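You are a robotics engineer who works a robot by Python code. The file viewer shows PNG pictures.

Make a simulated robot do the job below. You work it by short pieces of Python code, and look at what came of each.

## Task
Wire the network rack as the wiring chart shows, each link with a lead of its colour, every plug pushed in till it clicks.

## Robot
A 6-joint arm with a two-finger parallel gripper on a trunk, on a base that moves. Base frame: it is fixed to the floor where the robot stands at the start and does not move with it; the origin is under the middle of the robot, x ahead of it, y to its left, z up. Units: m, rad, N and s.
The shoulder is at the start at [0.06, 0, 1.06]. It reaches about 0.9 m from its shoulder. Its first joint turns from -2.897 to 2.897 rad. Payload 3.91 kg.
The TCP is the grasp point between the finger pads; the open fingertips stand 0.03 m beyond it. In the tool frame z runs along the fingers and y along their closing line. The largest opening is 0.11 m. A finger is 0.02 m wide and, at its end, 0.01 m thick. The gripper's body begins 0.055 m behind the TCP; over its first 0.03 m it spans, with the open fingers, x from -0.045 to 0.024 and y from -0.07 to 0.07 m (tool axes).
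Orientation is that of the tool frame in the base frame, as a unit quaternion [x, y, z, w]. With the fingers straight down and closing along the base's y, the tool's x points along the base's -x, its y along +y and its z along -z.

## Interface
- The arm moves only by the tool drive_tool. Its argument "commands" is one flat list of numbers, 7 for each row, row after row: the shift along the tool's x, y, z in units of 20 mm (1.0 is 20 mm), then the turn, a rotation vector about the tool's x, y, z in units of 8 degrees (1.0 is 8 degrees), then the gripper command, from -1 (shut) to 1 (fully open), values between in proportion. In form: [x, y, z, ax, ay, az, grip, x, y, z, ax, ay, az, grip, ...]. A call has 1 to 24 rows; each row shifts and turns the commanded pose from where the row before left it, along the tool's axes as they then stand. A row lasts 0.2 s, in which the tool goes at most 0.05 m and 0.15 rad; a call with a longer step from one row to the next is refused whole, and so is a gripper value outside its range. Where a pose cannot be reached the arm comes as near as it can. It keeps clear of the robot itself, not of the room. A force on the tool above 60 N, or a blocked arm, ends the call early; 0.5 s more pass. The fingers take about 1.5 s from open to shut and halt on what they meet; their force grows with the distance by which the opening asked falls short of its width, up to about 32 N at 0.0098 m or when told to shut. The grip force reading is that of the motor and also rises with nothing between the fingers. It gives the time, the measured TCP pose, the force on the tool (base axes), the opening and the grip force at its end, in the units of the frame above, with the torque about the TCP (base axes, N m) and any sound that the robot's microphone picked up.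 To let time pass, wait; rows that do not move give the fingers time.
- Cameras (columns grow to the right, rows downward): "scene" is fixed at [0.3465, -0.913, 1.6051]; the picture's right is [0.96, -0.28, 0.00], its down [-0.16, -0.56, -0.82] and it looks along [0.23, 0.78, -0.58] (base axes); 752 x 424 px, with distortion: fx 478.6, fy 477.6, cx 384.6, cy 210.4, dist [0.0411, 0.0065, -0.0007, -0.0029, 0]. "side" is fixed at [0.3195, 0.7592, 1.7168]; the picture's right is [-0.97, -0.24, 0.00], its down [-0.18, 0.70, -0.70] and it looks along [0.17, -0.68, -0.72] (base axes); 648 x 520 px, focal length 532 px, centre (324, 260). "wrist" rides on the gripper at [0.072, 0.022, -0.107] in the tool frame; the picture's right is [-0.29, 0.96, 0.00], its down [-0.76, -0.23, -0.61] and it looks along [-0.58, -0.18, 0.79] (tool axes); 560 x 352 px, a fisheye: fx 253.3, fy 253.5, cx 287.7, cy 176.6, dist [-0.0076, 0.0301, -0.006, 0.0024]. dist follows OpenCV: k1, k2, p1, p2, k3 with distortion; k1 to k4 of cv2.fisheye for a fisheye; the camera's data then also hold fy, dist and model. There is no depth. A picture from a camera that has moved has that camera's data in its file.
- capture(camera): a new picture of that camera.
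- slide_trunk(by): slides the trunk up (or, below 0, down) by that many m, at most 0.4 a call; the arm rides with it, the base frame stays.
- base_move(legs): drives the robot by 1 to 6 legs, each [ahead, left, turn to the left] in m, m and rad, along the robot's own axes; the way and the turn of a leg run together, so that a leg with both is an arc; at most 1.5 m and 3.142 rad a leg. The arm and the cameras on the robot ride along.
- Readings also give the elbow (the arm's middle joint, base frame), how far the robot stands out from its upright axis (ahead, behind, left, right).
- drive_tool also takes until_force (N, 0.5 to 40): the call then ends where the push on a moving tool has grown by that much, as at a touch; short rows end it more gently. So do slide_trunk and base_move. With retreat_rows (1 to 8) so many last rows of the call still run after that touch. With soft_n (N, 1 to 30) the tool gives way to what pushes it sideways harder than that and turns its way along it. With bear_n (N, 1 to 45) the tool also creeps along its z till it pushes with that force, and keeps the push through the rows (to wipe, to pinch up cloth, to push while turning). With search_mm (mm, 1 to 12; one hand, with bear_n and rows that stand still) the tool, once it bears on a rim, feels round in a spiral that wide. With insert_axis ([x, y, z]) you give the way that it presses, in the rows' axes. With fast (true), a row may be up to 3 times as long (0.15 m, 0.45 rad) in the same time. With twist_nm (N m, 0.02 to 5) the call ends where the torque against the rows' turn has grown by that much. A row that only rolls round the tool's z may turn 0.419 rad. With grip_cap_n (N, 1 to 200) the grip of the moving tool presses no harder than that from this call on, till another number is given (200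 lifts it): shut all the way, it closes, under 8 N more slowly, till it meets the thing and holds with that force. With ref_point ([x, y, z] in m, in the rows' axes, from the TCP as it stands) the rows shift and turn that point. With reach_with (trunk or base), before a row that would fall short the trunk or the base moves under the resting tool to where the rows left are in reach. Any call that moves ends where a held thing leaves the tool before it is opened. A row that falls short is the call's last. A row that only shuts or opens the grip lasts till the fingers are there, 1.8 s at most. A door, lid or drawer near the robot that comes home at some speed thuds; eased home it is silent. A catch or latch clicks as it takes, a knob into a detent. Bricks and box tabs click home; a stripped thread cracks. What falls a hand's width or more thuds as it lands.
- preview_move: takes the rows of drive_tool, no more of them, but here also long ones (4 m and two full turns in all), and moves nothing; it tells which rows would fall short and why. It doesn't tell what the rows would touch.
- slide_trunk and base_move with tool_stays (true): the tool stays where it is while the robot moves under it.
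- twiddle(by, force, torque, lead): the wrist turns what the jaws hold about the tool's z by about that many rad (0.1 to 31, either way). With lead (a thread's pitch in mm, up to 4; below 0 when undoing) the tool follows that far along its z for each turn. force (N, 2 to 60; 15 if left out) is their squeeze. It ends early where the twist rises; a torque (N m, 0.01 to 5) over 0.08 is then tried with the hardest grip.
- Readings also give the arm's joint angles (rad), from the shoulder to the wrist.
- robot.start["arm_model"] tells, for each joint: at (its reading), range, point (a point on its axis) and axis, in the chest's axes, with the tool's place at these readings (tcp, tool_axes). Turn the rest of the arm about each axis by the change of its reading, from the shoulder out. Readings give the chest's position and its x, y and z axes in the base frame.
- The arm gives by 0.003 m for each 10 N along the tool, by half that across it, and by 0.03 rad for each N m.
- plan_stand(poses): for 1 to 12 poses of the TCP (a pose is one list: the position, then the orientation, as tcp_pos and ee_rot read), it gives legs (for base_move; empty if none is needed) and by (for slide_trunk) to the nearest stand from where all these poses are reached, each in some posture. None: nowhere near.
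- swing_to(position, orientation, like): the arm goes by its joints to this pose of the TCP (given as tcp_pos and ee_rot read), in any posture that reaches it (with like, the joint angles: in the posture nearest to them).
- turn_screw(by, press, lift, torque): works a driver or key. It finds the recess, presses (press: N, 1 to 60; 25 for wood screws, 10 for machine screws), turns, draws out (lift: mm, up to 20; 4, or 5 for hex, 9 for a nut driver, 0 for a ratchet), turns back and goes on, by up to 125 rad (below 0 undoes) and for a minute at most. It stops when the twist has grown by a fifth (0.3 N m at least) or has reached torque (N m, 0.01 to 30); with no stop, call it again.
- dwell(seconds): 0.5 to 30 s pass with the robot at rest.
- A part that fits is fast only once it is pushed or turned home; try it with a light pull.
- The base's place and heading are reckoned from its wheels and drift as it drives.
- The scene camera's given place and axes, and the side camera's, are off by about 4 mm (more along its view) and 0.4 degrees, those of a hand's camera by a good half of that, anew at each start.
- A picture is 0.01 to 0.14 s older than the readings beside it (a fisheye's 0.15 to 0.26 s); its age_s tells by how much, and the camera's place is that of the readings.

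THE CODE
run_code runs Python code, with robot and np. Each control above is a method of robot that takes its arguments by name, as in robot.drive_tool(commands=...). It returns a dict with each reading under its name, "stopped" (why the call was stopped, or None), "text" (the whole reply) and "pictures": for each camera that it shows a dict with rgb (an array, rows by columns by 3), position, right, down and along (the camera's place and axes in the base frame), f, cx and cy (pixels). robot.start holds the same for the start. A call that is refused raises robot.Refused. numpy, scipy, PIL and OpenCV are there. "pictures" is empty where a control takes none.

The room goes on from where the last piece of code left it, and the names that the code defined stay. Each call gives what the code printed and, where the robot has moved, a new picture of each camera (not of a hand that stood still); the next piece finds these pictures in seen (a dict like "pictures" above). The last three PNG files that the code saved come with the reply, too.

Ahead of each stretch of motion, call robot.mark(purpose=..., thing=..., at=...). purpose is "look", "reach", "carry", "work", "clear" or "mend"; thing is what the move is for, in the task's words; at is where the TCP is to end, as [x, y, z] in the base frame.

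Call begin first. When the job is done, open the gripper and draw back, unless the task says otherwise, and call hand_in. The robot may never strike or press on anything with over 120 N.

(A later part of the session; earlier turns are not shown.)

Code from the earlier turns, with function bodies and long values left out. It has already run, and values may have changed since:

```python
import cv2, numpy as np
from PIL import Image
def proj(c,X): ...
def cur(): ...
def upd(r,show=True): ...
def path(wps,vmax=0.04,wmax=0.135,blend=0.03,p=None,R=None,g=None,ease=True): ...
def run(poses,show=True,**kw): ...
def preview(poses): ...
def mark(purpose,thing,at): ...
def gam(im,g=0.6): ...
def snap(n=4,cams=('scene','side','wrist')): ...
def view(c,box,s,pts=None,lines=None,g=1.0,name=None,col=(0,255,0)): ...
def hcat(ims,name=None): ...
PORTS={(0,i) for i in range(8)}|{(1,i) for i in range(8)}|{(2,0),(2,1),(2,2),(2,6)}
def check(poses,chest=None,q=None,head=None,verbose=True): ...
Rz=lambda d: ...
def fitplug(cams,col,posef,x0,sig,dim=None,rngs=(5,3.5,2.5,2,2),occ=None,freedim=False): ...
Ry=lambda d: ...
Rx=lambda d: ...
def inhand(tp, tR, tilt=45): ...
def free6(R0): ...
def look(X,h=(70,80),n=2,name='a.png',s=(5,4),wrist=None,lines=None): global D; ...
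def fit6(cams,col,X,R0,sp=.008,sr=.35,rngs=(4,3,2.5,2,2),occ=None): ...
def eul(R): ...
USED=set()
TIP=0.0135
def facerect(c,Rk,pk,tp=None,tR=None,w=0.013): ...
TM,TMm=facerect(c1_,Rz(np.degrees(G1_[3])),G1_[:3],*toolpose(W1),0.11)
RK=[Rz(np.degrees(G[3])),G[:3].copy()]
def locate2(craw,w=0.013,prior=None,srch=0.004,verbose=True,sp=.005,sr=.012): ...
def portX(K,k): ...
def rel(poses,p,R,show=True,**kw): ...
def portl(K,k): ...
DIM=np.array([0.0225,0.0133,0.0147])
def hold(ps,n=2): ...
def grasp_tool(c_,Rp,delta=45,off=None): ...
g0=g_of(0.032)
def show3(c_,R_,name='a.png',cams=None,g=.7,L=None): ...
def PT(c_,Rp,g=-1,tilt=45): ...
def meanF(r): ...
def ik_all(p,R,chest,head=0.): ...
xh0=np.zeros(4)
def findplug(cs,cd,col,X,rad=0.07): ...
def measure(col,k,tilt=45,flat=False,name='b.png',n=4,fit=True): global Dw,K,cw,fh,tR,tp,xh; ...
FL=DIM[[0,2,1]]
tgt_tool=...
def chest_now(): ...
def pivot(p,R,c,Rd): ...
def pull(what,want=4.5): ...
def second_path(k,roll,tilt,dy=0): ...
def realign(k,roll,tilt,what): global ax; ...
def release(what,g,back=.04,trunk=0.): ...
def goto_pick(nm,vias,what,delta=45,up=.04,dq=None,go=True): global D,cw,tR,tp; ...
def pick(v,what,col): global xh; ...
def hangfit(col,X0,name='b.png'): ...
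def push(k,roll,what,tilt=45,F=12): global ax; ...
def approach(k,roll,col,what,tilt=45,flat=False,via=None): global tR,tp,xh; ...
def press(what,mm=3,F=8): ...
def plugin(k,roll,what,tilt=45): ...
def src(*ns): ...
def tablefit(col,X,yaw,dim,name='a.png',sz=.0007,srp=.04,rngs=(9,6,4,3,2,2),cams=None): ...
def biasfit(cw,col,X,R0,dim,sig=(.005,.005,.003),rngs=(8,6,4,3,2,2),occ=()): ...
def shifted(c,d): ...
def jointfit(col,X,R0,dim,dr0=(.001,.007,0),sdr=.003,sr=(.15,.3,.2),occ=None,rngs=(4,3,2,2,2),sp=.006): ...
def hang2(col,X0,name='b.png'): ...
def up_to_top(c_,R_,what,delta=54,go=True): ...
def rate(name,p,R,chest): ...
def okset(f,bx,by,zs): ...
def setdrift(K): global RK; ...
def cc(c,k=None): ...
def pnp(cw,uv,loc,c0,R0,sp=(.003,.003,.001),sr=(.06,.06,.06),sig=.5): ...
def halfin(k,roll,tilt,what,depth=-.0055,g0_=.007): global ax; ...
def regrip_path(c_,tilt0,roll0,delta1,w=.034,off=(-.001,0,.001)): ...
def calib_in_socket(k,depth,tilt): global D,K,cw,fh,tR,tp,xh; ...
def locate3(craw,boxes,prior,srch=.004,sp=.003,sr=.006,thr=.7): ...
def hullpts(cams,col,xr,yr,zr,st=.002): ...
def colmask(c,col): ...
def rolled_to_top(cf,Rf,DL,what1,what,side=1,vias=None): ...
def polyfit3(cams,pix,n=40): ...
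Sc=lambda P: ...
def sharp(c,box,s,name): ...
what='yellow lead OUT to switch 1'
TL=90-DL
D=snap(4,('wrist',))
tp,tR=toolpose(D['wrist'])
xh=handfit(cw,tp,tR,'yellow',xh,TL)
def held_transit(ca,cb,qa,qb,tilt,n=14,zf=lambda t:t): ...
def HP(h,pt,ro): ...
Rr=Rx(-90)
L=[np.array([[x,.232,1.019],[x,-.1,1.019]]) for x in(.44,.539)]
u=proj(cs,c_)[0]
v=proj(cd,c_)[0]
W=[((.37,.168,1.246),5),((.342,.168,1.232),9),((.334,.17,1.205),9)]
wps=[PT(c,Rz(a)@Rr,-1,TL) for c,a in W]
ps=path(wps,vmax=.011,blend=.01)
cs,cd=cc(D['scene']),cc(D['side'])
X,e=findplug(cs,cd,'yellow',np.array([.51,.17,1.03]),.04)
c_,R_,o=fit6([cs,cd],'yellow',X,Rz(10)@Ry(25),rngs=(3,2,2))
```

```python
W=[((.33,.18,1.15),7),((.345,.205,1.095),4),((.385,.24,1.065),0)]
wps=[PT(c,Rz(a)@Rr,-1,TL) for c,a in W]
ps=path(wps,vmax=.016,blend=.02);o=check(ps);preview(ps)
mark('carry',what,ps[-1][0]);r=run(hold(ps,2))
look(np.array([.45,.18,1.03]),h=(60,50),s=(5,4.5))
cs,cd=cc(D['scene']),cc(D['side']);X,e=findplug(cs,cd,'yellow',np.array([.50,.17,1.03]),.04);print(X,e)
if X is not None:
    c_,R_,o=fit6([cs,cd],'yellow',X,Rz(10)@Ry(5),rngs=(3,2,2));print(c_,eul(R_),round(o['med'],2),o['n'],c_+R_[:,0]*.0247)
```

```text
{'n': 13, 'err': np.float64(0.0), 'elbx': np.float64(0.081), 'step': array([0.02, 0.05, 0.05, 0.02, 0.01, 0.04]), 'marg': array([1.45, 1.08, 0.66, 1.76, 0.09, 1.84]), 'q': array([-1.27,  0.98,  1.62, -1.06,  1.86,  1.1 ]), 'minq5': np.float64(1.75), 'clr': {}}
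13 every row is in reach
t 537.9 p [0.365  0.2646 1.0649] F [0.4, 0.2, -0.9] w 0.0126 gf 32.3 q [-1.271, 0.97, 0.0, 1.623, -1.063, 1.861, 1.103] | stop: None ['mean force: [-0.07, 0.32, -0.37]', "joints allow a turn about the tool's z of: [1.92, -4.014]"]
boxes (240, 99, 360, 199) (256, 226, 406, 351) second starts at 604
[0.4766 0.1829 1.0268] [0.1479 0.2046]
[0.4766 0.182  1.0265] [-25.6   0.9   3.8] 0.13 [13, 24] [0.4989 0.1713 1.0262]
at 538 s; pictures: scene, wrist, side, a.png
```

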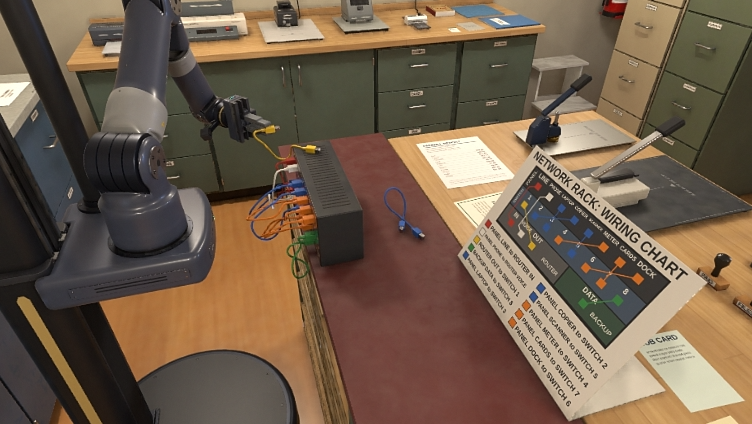

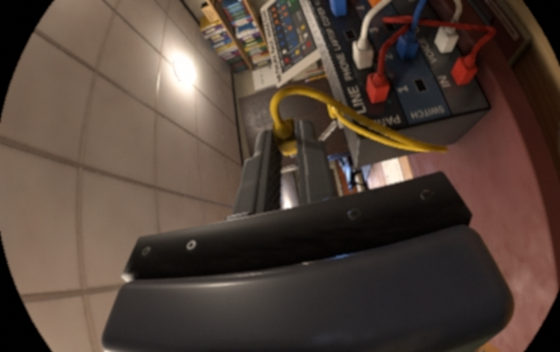

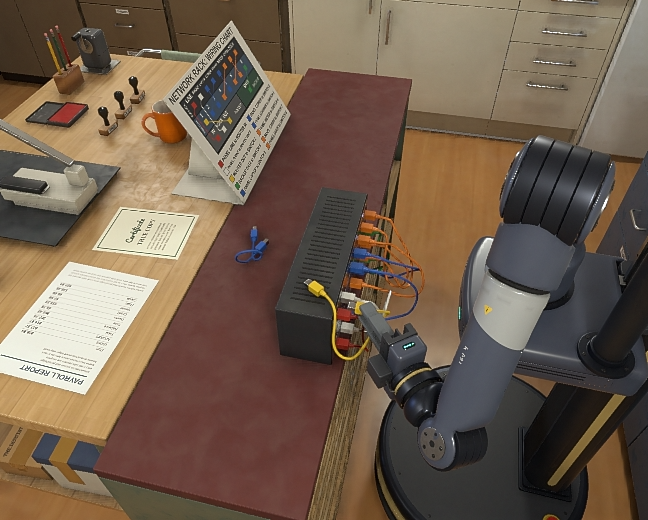

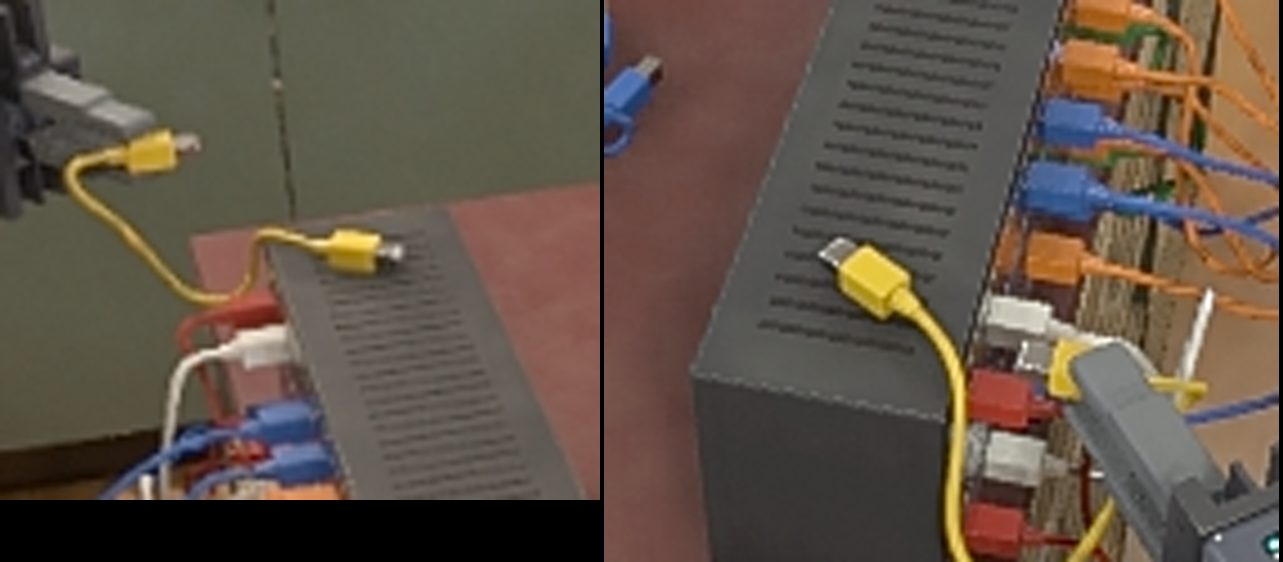

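```python
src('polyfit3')
cw=cc(D['wrist'])
u=proj(cs,np.array([.42,.22,1.02]))[0];v=proj(cd,np.array([.42,.22,1.0]))[0]
print(u,v)
hcat([view(cs,(245,118,325,170),8,g=.8),view(cd,(295,272,385,368),6,g=.8)],'a.png')
view(cw,(255,20,505,175),4,g=.7,name='b.png')
```

```text
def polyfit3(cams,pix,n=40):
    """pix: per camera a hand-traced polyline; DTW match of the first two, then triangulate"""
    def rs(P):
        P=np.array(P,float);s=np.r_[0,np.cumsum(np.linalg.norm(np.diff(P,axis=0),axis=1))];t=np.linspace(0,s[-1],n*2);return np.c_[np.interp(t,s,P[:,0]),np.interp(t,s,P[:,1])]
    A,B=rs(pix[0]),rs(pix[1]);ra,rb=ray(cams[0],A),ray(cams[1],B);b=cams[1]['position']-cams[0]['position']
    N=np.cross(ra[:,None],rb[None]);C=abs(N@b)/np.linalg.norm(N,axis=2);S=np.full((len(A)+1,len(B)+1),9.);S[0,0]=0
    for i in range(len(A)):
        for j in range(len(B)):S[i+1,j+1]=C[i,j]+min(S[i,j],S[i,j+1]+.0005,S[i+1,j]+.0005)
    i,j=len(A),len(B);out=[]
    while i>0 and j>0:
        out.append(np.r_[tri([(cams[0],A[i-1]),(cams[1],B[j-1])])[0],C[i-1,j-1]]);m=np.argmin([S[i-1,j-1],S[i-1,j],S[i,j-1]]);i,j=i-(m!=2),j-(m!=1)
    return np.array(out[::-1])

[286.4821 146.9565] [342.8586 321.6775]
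at 538 s; pictures: a.png, b.png
```

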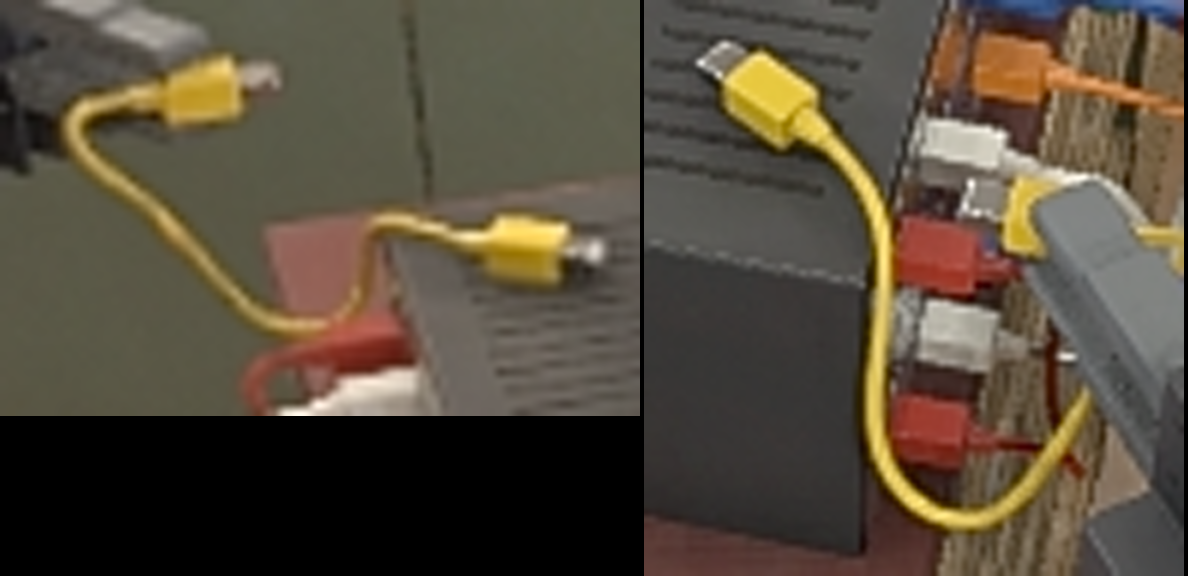

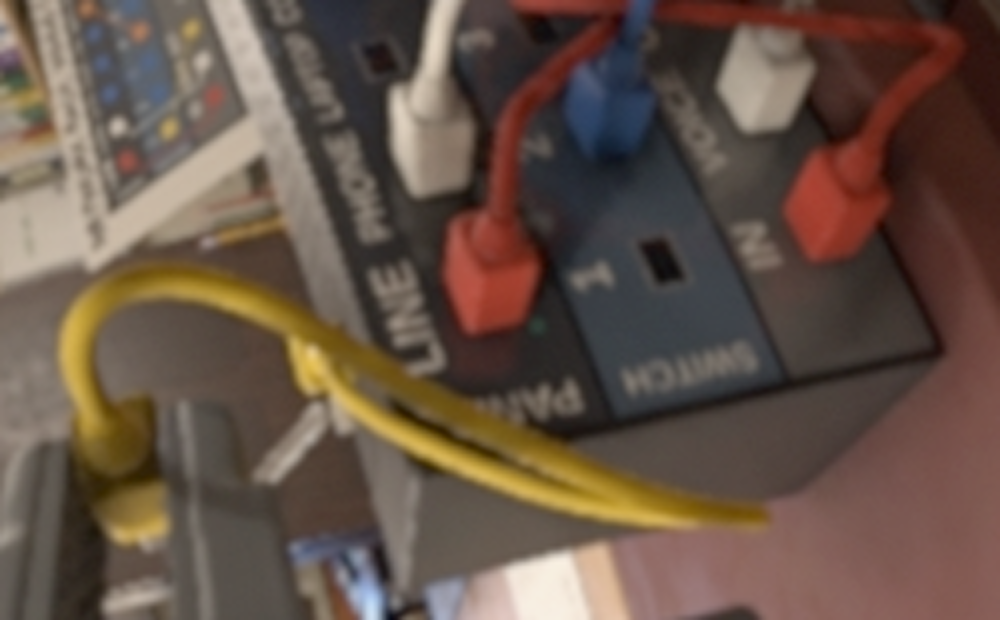

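```python
Dw=snap(4,('wrist',));print(USED)
K=locate2(Dw['wrist'],srch=.012,sp=.01,sr=.02);print(portX(K,(1,0)),eul(K[0]),'before',portX(RK,(1,0)),eul(RK[0]))
cw=cc(Dw['wrist']);view(cw,(330,0,500,135),5,g=.6,lines=[portl(K,k_) for k_ in PORTS],name='a.png')
im,m=facerect(cw,*K);Image.fromarray(np.vstack([gam(im,.6),gam(TM,.6)])).save('b.png')
```

```text
{(0, 1), (0, 7), (0, 4), (2, 1), (1, 5), (0, 0), (1, 1), (0, 3), (2, 0), (1, 4), (0, 6), (1, 7), (2, 6), (0, 5), (1, 6), (1, 3)}
patches 8 shift [ 0.002   0.0011 -0.    ] rot [-0.0002 -0.0109  0.0162] med px 0.14
[0.4386 0.1993 0.9451] [ 2.  -0.6 -0. ] before [0.4388 0.1983 0.9452] [1.1 0.  0. ]
at 538 s; pictures: a.png, b.png
```

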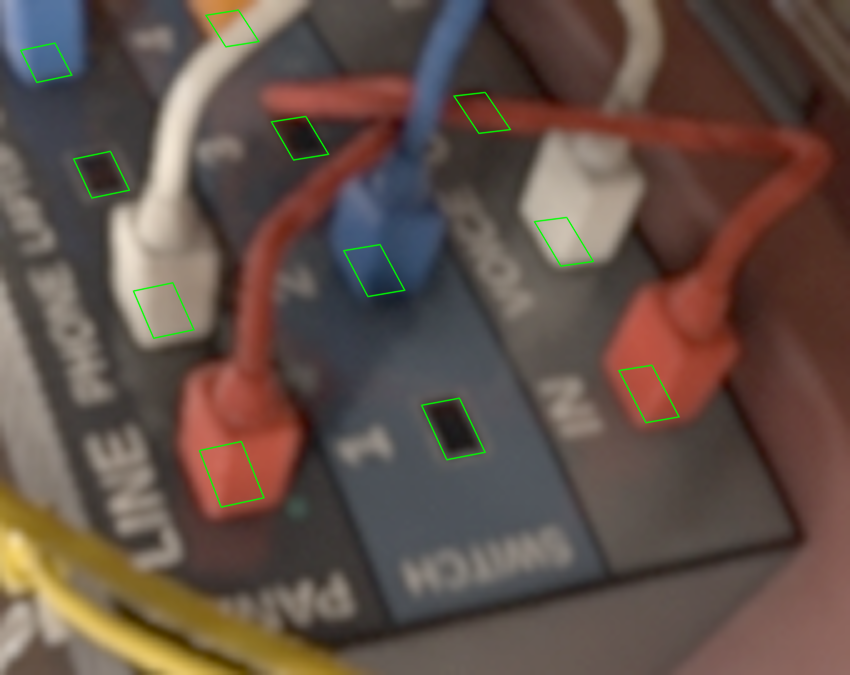

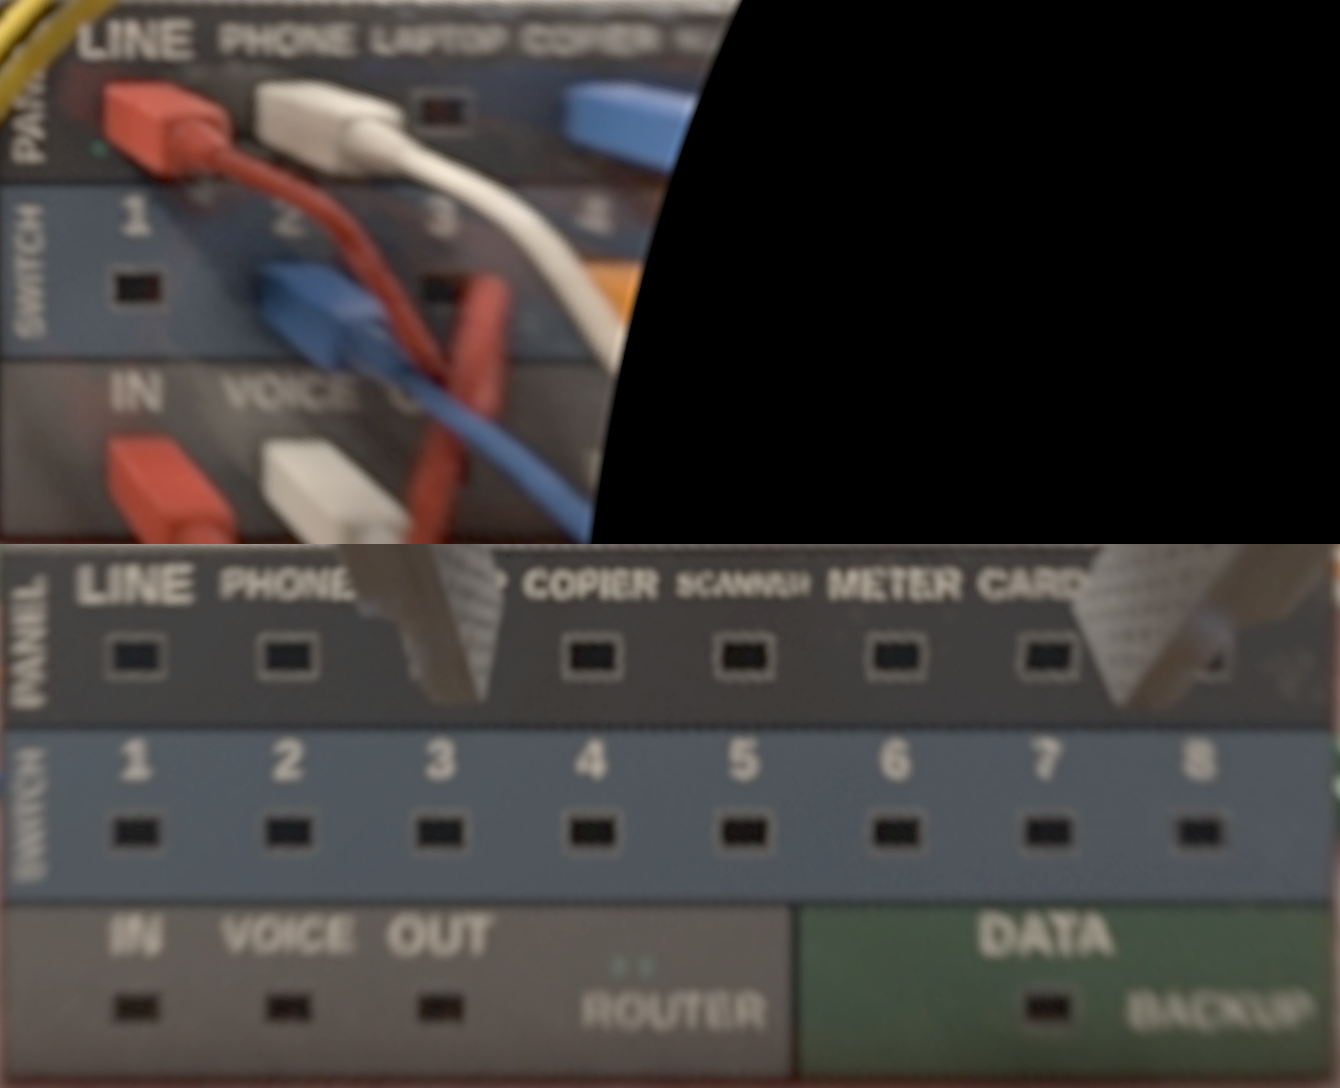

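```python
setdrift(K)
mark('carry',what,cur()[0]+[0,0,-.117])
r=upd(robot.slide_trunk(by=-.06));print(r['chest position'])
look(np.array([.42,.2,.99]),h=(55,45),s=(5,4.5))
cs,cd=cc(D['scene']),cc(D['side']);print(findplug(cs,cd,'yellow',np.array([.48,.18,1.03]),.03))
```

```text
drift 1.3 [-0.0021  0.0053  0.    ]
t 539.2 p [0.3652 0.2644 1.0064] F [0.5, 0.6, 0.0] w 0.0126 gf 31.9 q [-1.272, 0.967, 0.0, 1.623, -1.061, 1.862, 1.101] | stop: None []
[0.0507, 0.0052, 1.0774]
boxes (233, 116, 343, 206) (276, 259, 414, 372) second starts at 554
(array([0.4746, 0.1846, 1.0272]), array([0.2948, 0.4236]))
at 539 s; pictures: scene, wrist, side, a.png
```

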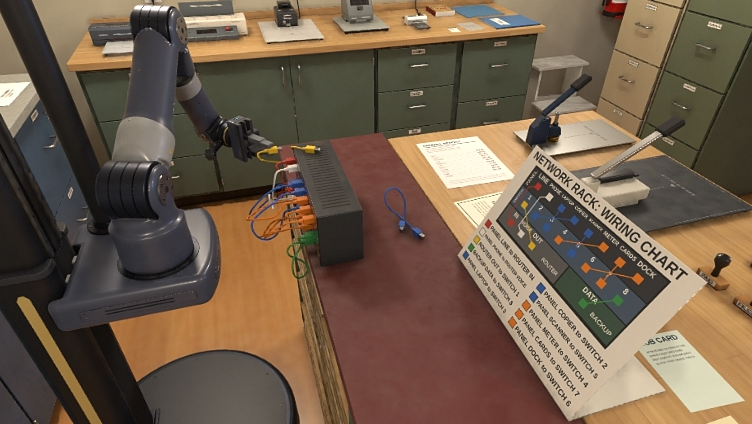

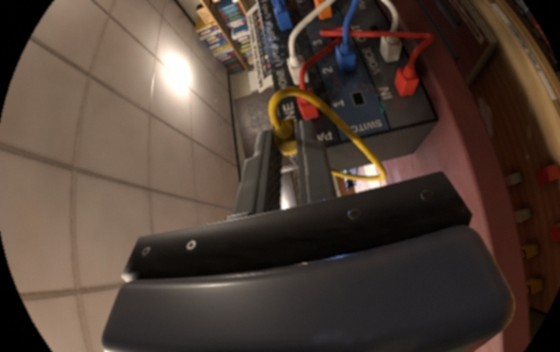

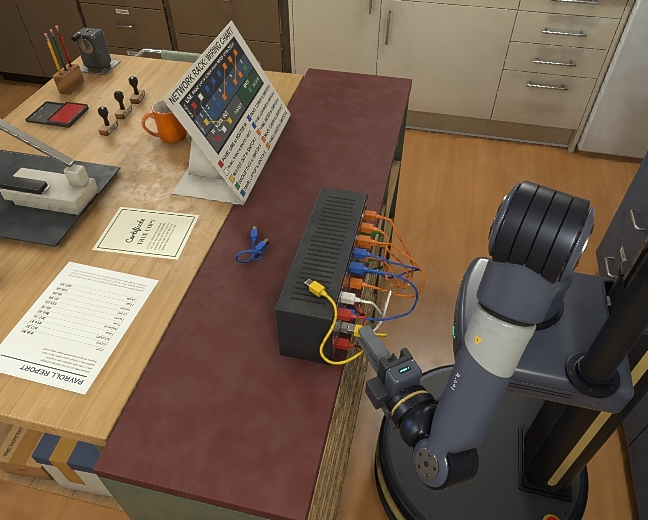

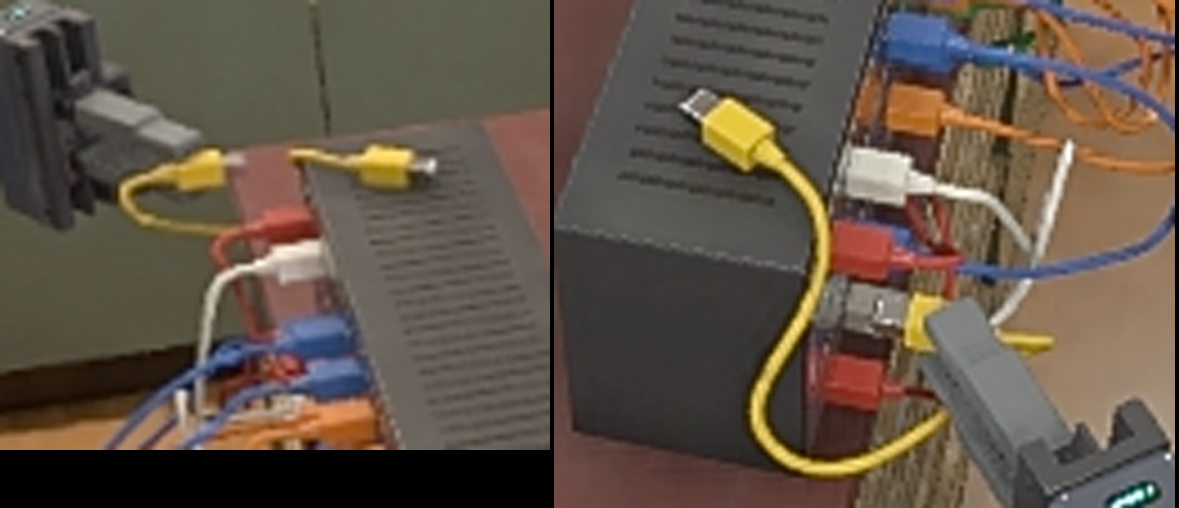

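```python
r=upd(robot.slide_trunk(by=-.058));print(r['chest position'])
upd(robot.dwell(seconds=.5),False)
look(np.array([.42,.2,.97]),h=(55,45),s=(5,4.5))
cs,cd=cc(D['scene']),cc(D['side']);print(findplug(cs,cd,'yellow',np.array([.48,.18,1.03]),.03))
measure('yellow',(1,0),TL)
```

```text
t 540.5 p [0.3651 0.2652 0.9489] F [0.2, -0.9, 0.1] w 0.0126 gf 32.4 q [-1.272, 0.97, 0.0, 1.621, -1.061, 1.861, 1.105] | stop: None []
[0.0479, 0.0059, 1.0211]
boxes (234, 122, 344, 212) (276, 266, 413, 379) second starts at 554
(array([0.4746, 0.1846, 1.0272]), array([0.2948, 0.4236]))
patches 4 shift [-0.0011 -0.0003 -0.0005] rot [ 0.0009  0.0053 -0.0051] med px 0.11
xh [-0.     -0.0012 -0.      0.    ] edge bias px 0.3 16
tip-port [-0.0286  0.0422  0.0017] [ -1.3  -0.5 -89.9]
at 541 s; pictures: scene, wrist, side, a.png, b.png
```

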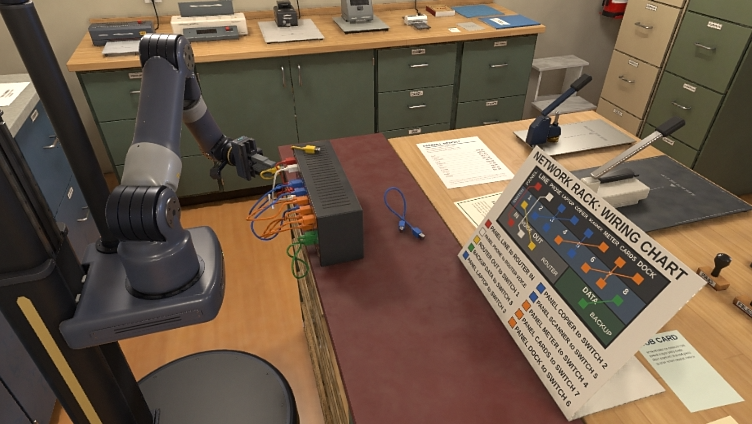

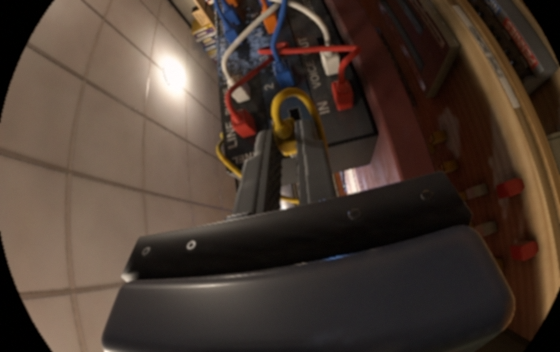

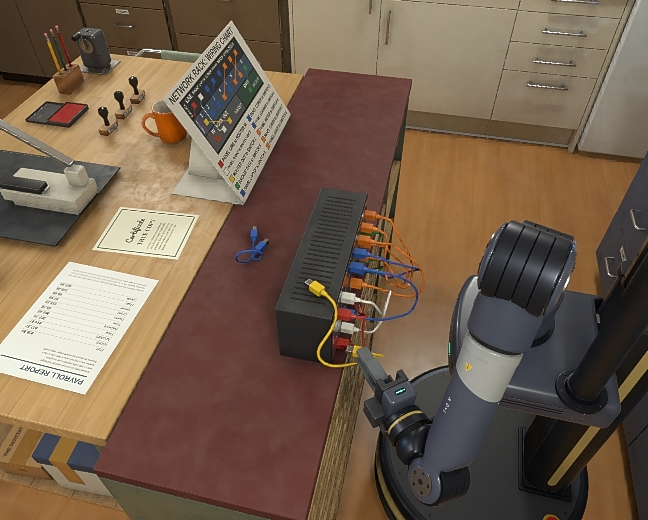

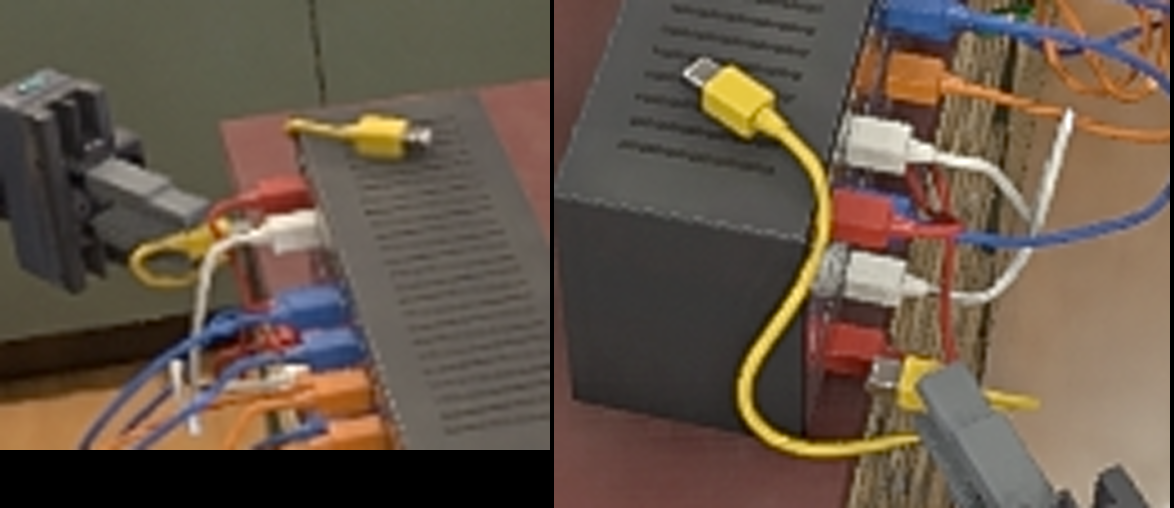

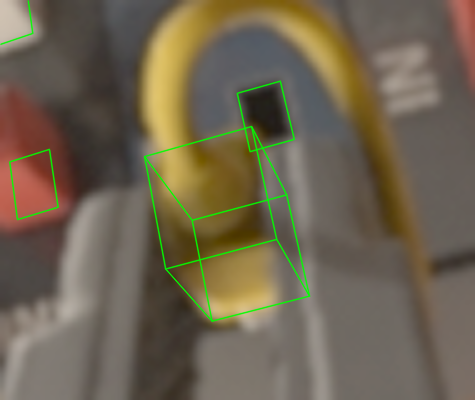

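```python
print(portX(K,(1,0)),eul(K[0]))
im,m=facerect(cw,*K);Image.fromarray(np.vstack([gam(im,.6)[:,:700],gam(TM,.6)[:,:700]])).save('a.png')
K3=locate3(Dw['wrist'],[(100,366,172,420),(220,366,292,420),(100,258,172,318),(268,198,308,244),(220,20,360,62)],K)
print(portX(K3,(1,0)),eul(K3[0]))
```

```text
[0.4383 0.1991 0.9449] [1.7 0.3 0.1]
scores [0.96, 0.97, 0.94, 0.96, 0.64] used 4 shift [-0.0002  0.0001 -0.0001] rot [ 0.0019 -0.0023  0.0016] res px [ 0.02 -0.05 -0.27 -0.17  0.01  0.55  0.2  -0.06]
[0.4379 0.1991 0.9449] [1.8 0.2 0.2]
at 541 s; pictures: a.png
```

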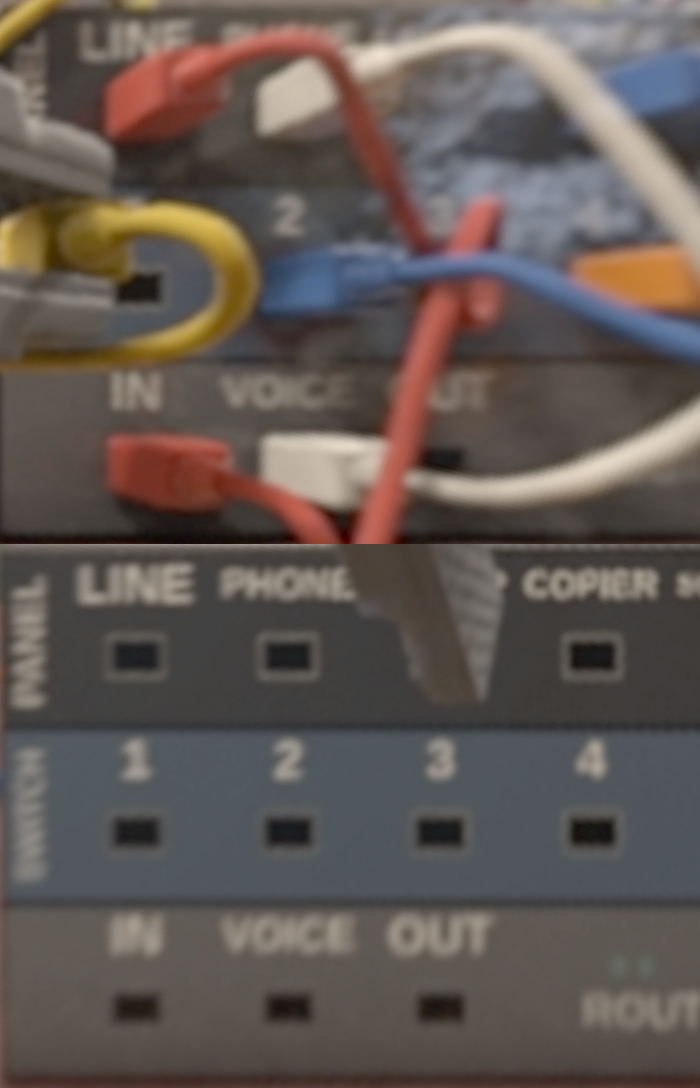

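```python
K=K3;K_far=K3;k=(1,0)
fin=tgt_tool(K,k,0.007,-90,xh,TL)
ps=path([(fin[0]+[-.005,.014,0],fin[1],-1),(*fin,-1)],vmax=.012,blend=.008,p=tp,R=tR);o=check(ps)
mark('carry',what,fin[0]);r=rel(hold(ps,3),tp,tR);print('F',meanF(r))
measure('yellow',k,TL)
print(portX(K,k),eul(K[0]))
im,m=facerect(cw,*K);Image.fromarray(np.vstack([gam(im,.6)[:,:700],gam(TM,.6)[:,:700]])).save('a.png')
look(np.array([.42,.2,.97]),h=(55,45),s=(5,4.5),name='c.png')
```

```text
{'n': 5, 'err': np.float64(0.0), 'elbx': np.float64(0.147), 'step': array([0.02, 0.01, 0.03, 0.02, 0.02, 0.02]), 'marg': array([1.61, 1.09, 0.9 , 1.73, 0.17, 1.84]), 'q': array([-1.19,  0.94,  1.75, -1.14,  1.77,  1.16]), 'minq5': np.float64(1.67), 'clr': {('rack', 'fing'): (0.026, 4)}}
t 542.7 p [0.3874 0.2217 0.9481] F [0.1, 0.4, 0.2] w 0.0126 gf 31.9 q [-1.192, 0.925, 0.0, 1.752, -1.131, 1.775, 1.154] | stop: None ['mean force: [0.04, -0.24, 0.09]', "joints allow a turn about the tool's z of: [1.745, -4.014]"]
F [ 0.04 -0.24  0.09]
too few patches 2
xh [-0.     -0.0014 -0.0002  0.    ] edge bias px 0.49 16
tip-port [-0.0077 -0.0013  0.002 ] [ -0.5   0.3 -89.8]
[0.4387 0.1993 0.9452] [2. 0. 0.]
boxes (234, 122, 344, 212) (276, 266, 413, 379) second starts at 554
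at 543 s; pictures: scene, wrist, side, b.png, a.png, c.png
```

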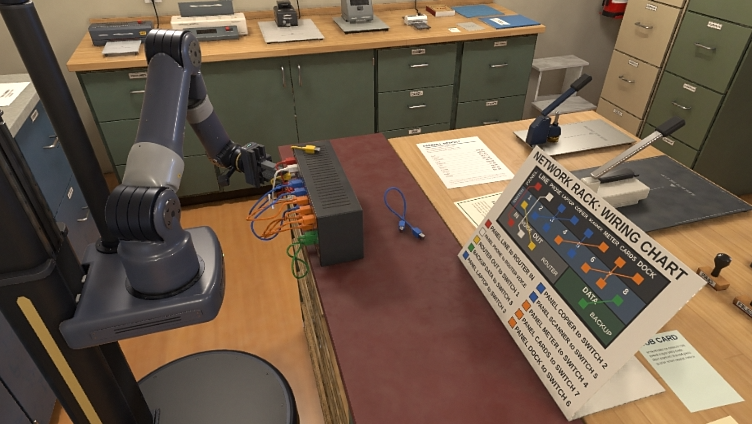

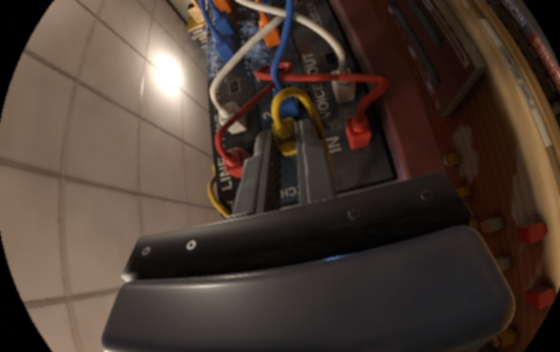

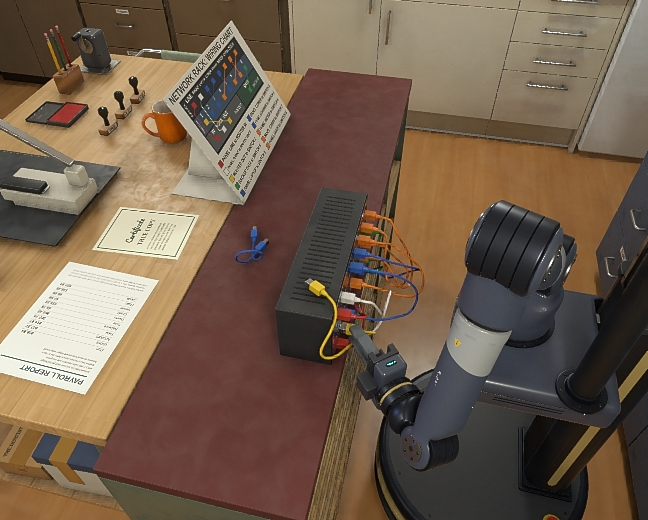

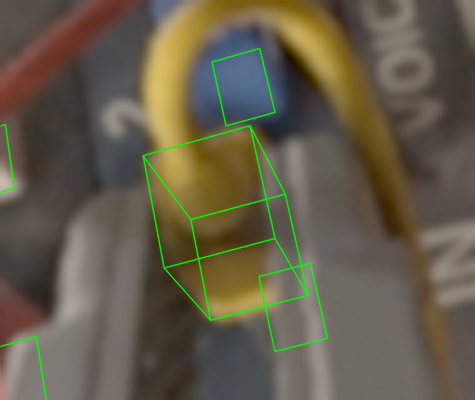

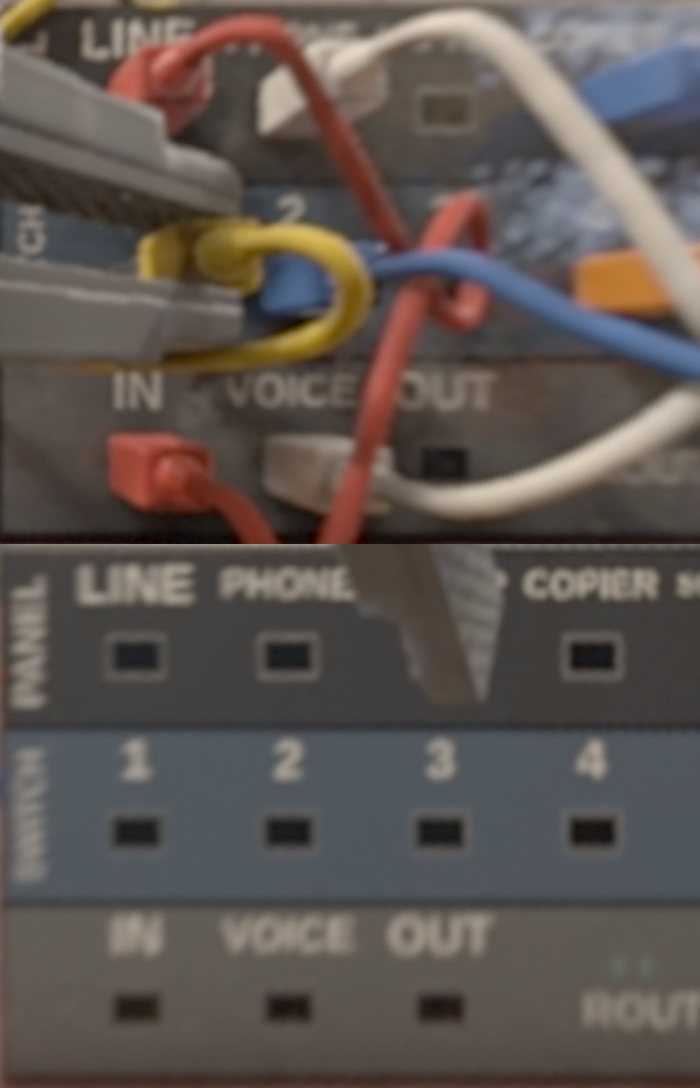

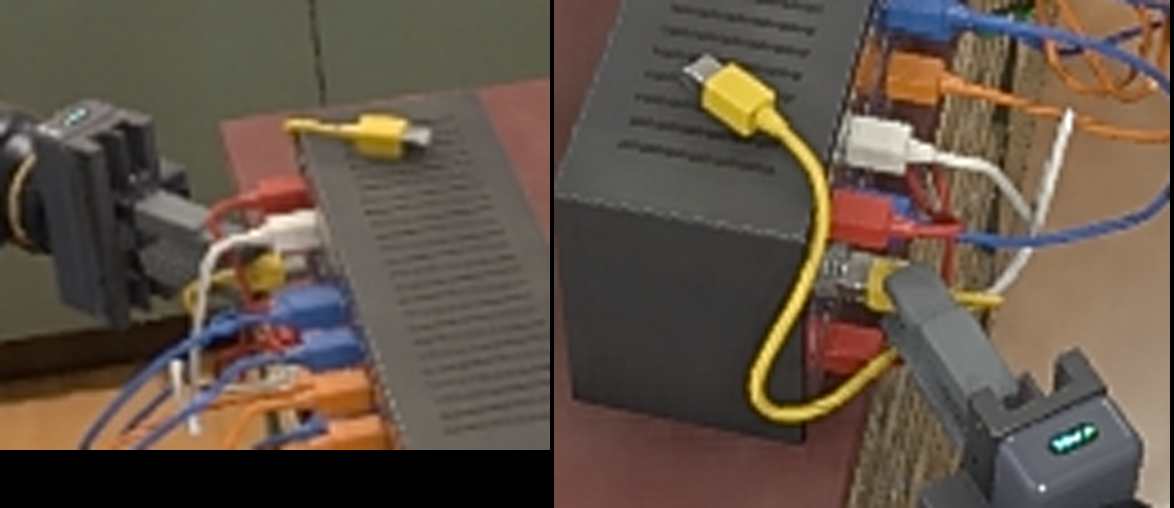

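```python
K=locate3(Dw['wrist'],[(100,376,172,420),(220,376,292,420),(290,376,345,420),(440,366,500,420),(404,436,476,490),(412,80,476,140),(10,205,46,255)],K_far)
print(portX(K,k),eul(K[0]));fh=inhand(tp,tR,TL);c_,R_=fh(xh);print('tip-port',K[0].T@(c_+R_[:,0]*(TIP+DIM[0]/2)-portX(K,k)))
if np.linalg.norm(portX(K,k)-portX(K_far,k))<.002:
    ok=plugin(k,-90,what,TL);print(ok)
```

```text
scores [0.93, 0.88, 0.85, 0.94, 0.76, 0.37, 0.84] used 6 shift [ 0.0005 -0.0002  0.0005] rot [-0.0038  0.0002 -0.0004] res px [ 0.24 -0.01 -0.27  0.08  0.09  0.16 -0.43  0.09  1.01 -0.23 -0.1  -0.12]
[0.4385 0.199  0.9452] [ 1.7  0.2 -0.1]
tip-port [-0.0075 -0.0011  0.002 ]
t 544.9 p [0.4023 0.2245 0.9452] F [4.9, -1.0, 6.1] w 0.0126 gf 32.2 q [-1.161, 0.949, 0.0, 1.724, -1.173, 1.775, 1.143] | stop: stopped in row 8: the force on the tool changed by as much as was asked; the commanded pose now lies on the row's line, as far along as the tool got ["joints allow a turn about the tool's z of: [1.745, -4.014]", 'heard: snap', "stopped in row 8: the force on the tool changed by as much as was asked; the commanded pose now lies on the row's line, as far along as the tool got"]
short of home 0.0049 [-0.13, -0.26, 0.06]
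pull 0.0012 F [ 8.13 -2.22  5.69] moved [-0.0001 -0.0001  0.    ] [] None
True
at 546 s; pictures: scene, wrist, side
```

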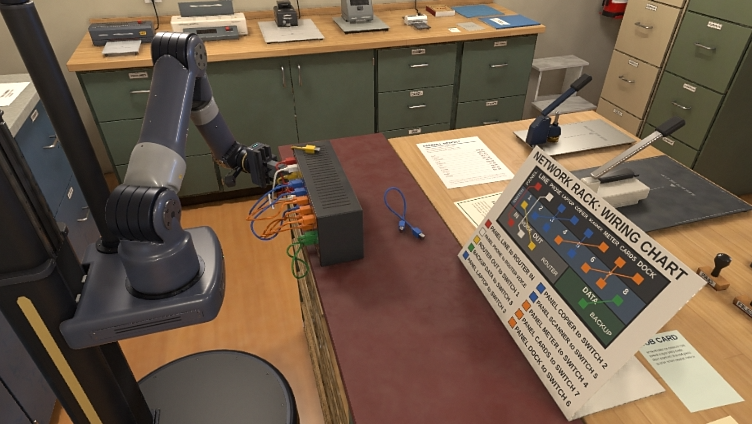

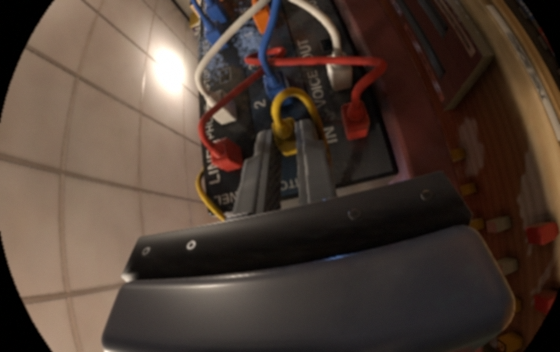

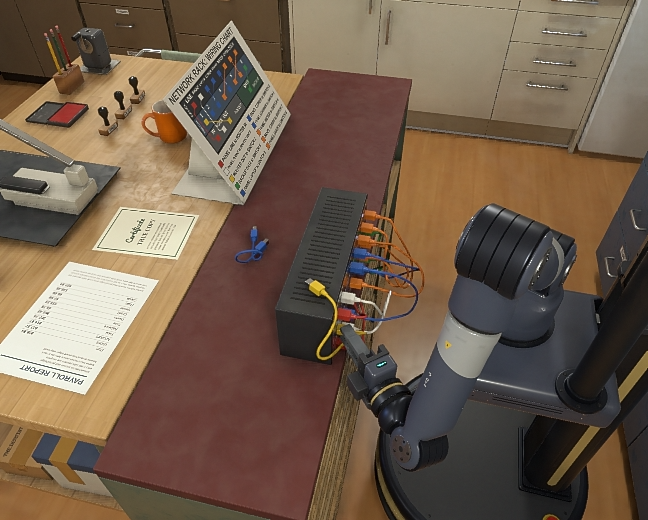

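```python
D=snap(4);W1=cc(D['wrist']);W0=cc(Dw['wrist']);cs,cd=cc(D['scene']),cc(D['side'])
for dim,nm in((FL,'flat'),(DIM,'tall')):
    f6=free6(Rz(-25));x,o=fitplug([cs,cd],'yellow',f6,[.4746,.1846,1.027,0,0,0],[.003]*3+[.1,.1,.1],dim=dim,rngs=(3,2,2));cf,Rf=f6(x);print(nm,cf,eul(Rf),round(o['med'],3),o['n'])
    if nm=='flat': cF,RF=cf,Rf
u=proj(cs,cF)[0];v=proj(cd,cF)[0]
hcat([view(cs,(u[0]-16,u[1]-12,u[0]+16,u[1]+12),16,g=.8),view(cd,(v[0]-20,v[1]-16,v[0]+20,v[1]+16),14,g=.8)],'a.png')
view(W1,(180,0,400,150),5,g=.55,name='b.png')
hcat([view(cs,(245,155,315,225),9,g=.8),view(cd,(335,262,425,352),7,g=.8)],'c.png')
```

```text
flat [0.4753 0.183  1.0275] [-27.1  -0.2   1.2] 0.052 [16, 25]
tall [0.4751 0.183  1.0274] [-26.7  -0.6   2.8] 0.108 [16, 23]
at 546 s; pictures: a.png, b.png, c.png
```

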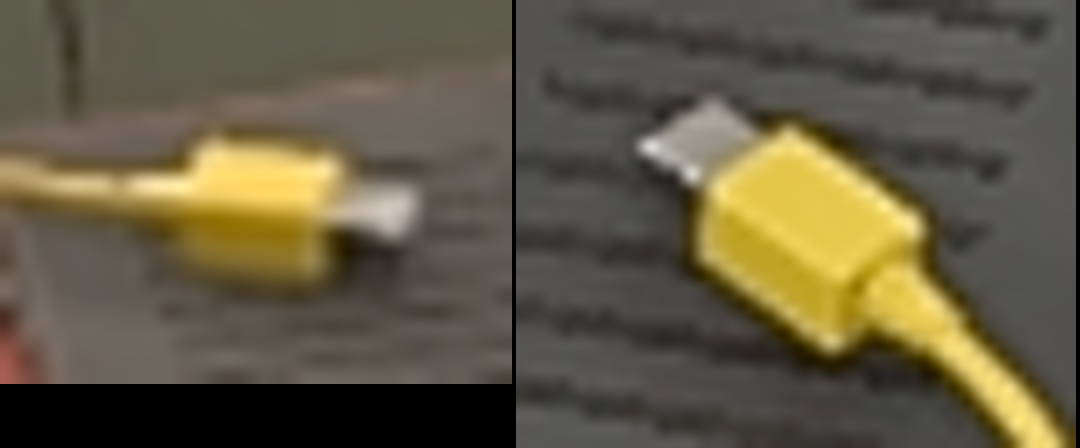

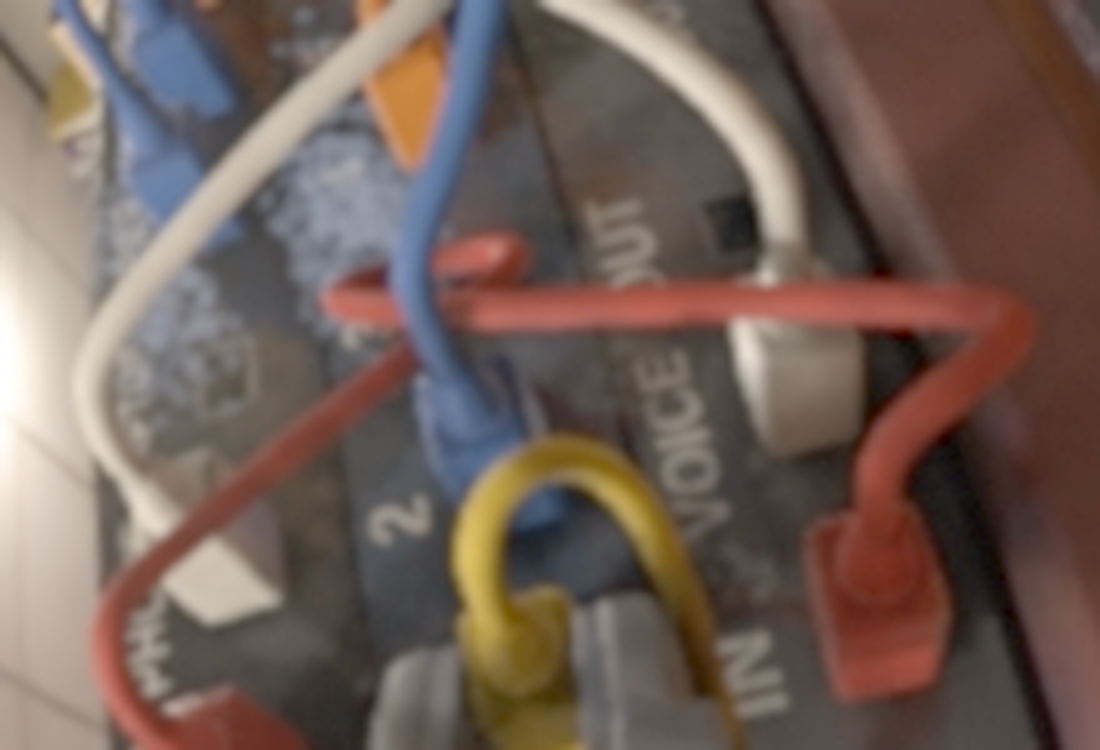

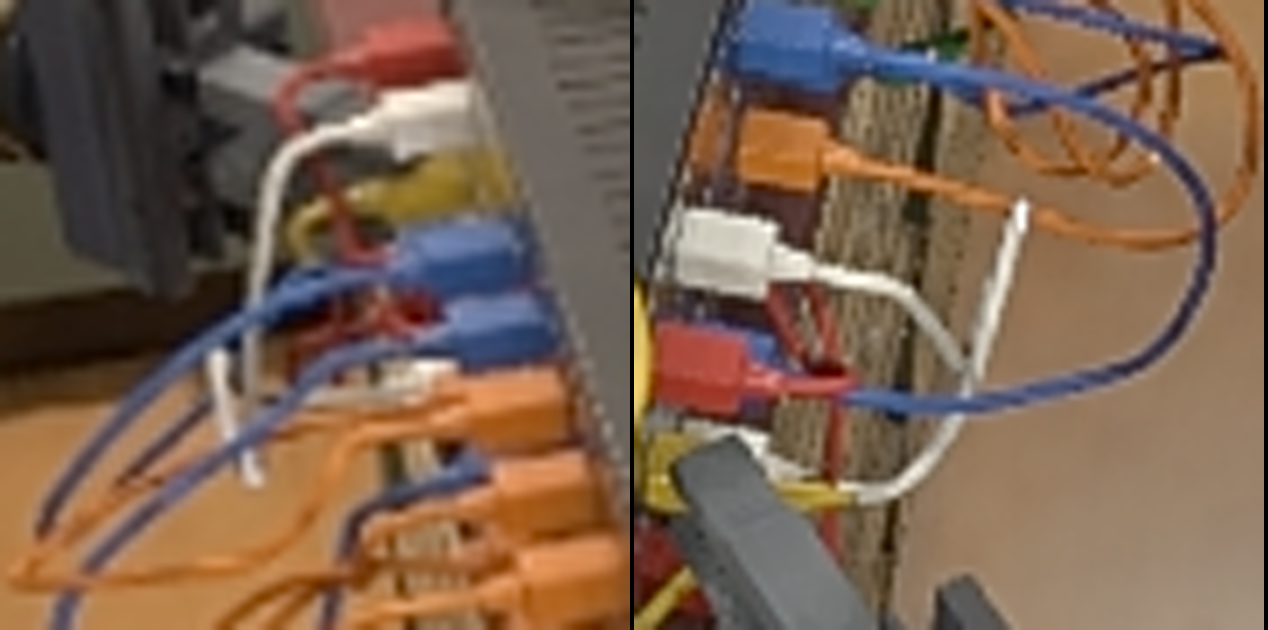

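```python
ch,hd=chest_now();print(ch,hd)
cf=cF.copy();cf[2]=1.0268;Rf=Rz(-27)
for d in(25,28,31,35,40):
    pg,Rg=grasp_tool(cf,Rf,d,np.zeros(3));po=tgt_tool(K,(2,2),.005,0,xh0,90-d);pm=tgt_tool(K,(1,2),.005,0,xh0,90-d)
    for z in(1.02,.94):
        c=[ch[0],ch[1],z];s=''
        for nm,(p_,R_) in(('top',(pg,Rg)),('out',po),('sw3',pm)):
            q,e=ik_all(p_,R_,np.array(c),hd);s+=' '+rate(nm,p_,R_,c)+' J7 %.2f'%q[5]
        print(d,z,s)
    print('   clr',check([(pg,Rg,g0)],verbose=False)['clr'],check([(*po,-.73)],verbose=False)['clr'])
```

```text
[0.0502 0.0044 1.0204] 0.013100560619680473
25 1.02  top(1.95,1.22,e0.11) J7 2.23 out !JF(2.57,1.15,e0.17) J7 -3.12 sw3 !F(2.56,0.96,e0.11) J7 2.88
25 0.94  top(1.84,1.30,e0.08) J7 1.96 out(2.53,0.84,e0.06) J7 2.59 sw3(2.47,0.77,e0.01) J7 2.20
   clr {('rack', 'fing'): (0.001, 0)} {('rack', 'fing'): (0.024, 0), ('table', 'fing'): (0.012, 0)}
28 1.02  top(1.94,1.19,e0.11) J7 2.17 out !JF(2.56,1.04,e0.16) J7 -3.19 sw3(2.55,0.86,e0.09) J7 2.78
28 0.94  top(1.82,1.28,e0.08) J7 1.91 out(2.51,0.76,e0.04) J7 2.47 sw3(2.44,0.72,e-0.00) J7 2.07
   clr {('rack', 'fing'): (0.001, 0)} {('rack', 'fing'): (0.024, 0), ('table', 'fing'): (0.013, 0)}
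31 1.02  top(1.92,1.16,e0.11) J7 2.11 out !J(2.55,0.93,e0.15) J7 -3.27 sw3(2.52,0.77,e0.08) J7 2.68
31 0.94  top(1.80,1.27,e0.08) J7 1.85 out(2.48,0.69,e0.03) J7 2.34 sw3(2.41,0.67,e-0.01) J7 1.93
   clr {('rack', 'fing'): (0.001, 0)} {('rack', 'fing'): (0.023, 0), ('table', 'fing'): (0.013, 0)}
35 1.02  top(1.90,1.12,e0.10) J7 2.02 out(2.53,0.79,e0.13) J7 2.90 sw3(2.49,0.65,e0.07) J7 2.51
35 0.94  top(1.77,1.25,e0.07) J7 1.78 out(2.45,0.61,e0.02) J7 2.14 sw3(2.37,0.64,e-0.02) J7 1.73
   clr {('rack', 'fing'): (0.002, 0)} {('rack', 'fing'): (0.023, 0), ('table', 'fing'): (0.014, 0)}
40 1.02  top(1.87,1.09,e0.10) J7 1.91 out(2.49,0.63,e0.11) J7 2.73 sw3(2.45,0.53,e0.05) J7 2.26
40 0.94  top(1.73,1.23,e0.07) J7 1.68 out(2.40,0.54,e0.01) J7 1.86 sw3(2.31,0.62,e-0.02) J7 1.48
   clr {('rack', 'fing'): (0.002, 0)} {('rack', 'fing'): (0.022, 0), ('table', 'fing'): (0.015, 0)}
at 546 s; pictures: none, as the robot has not moved
```

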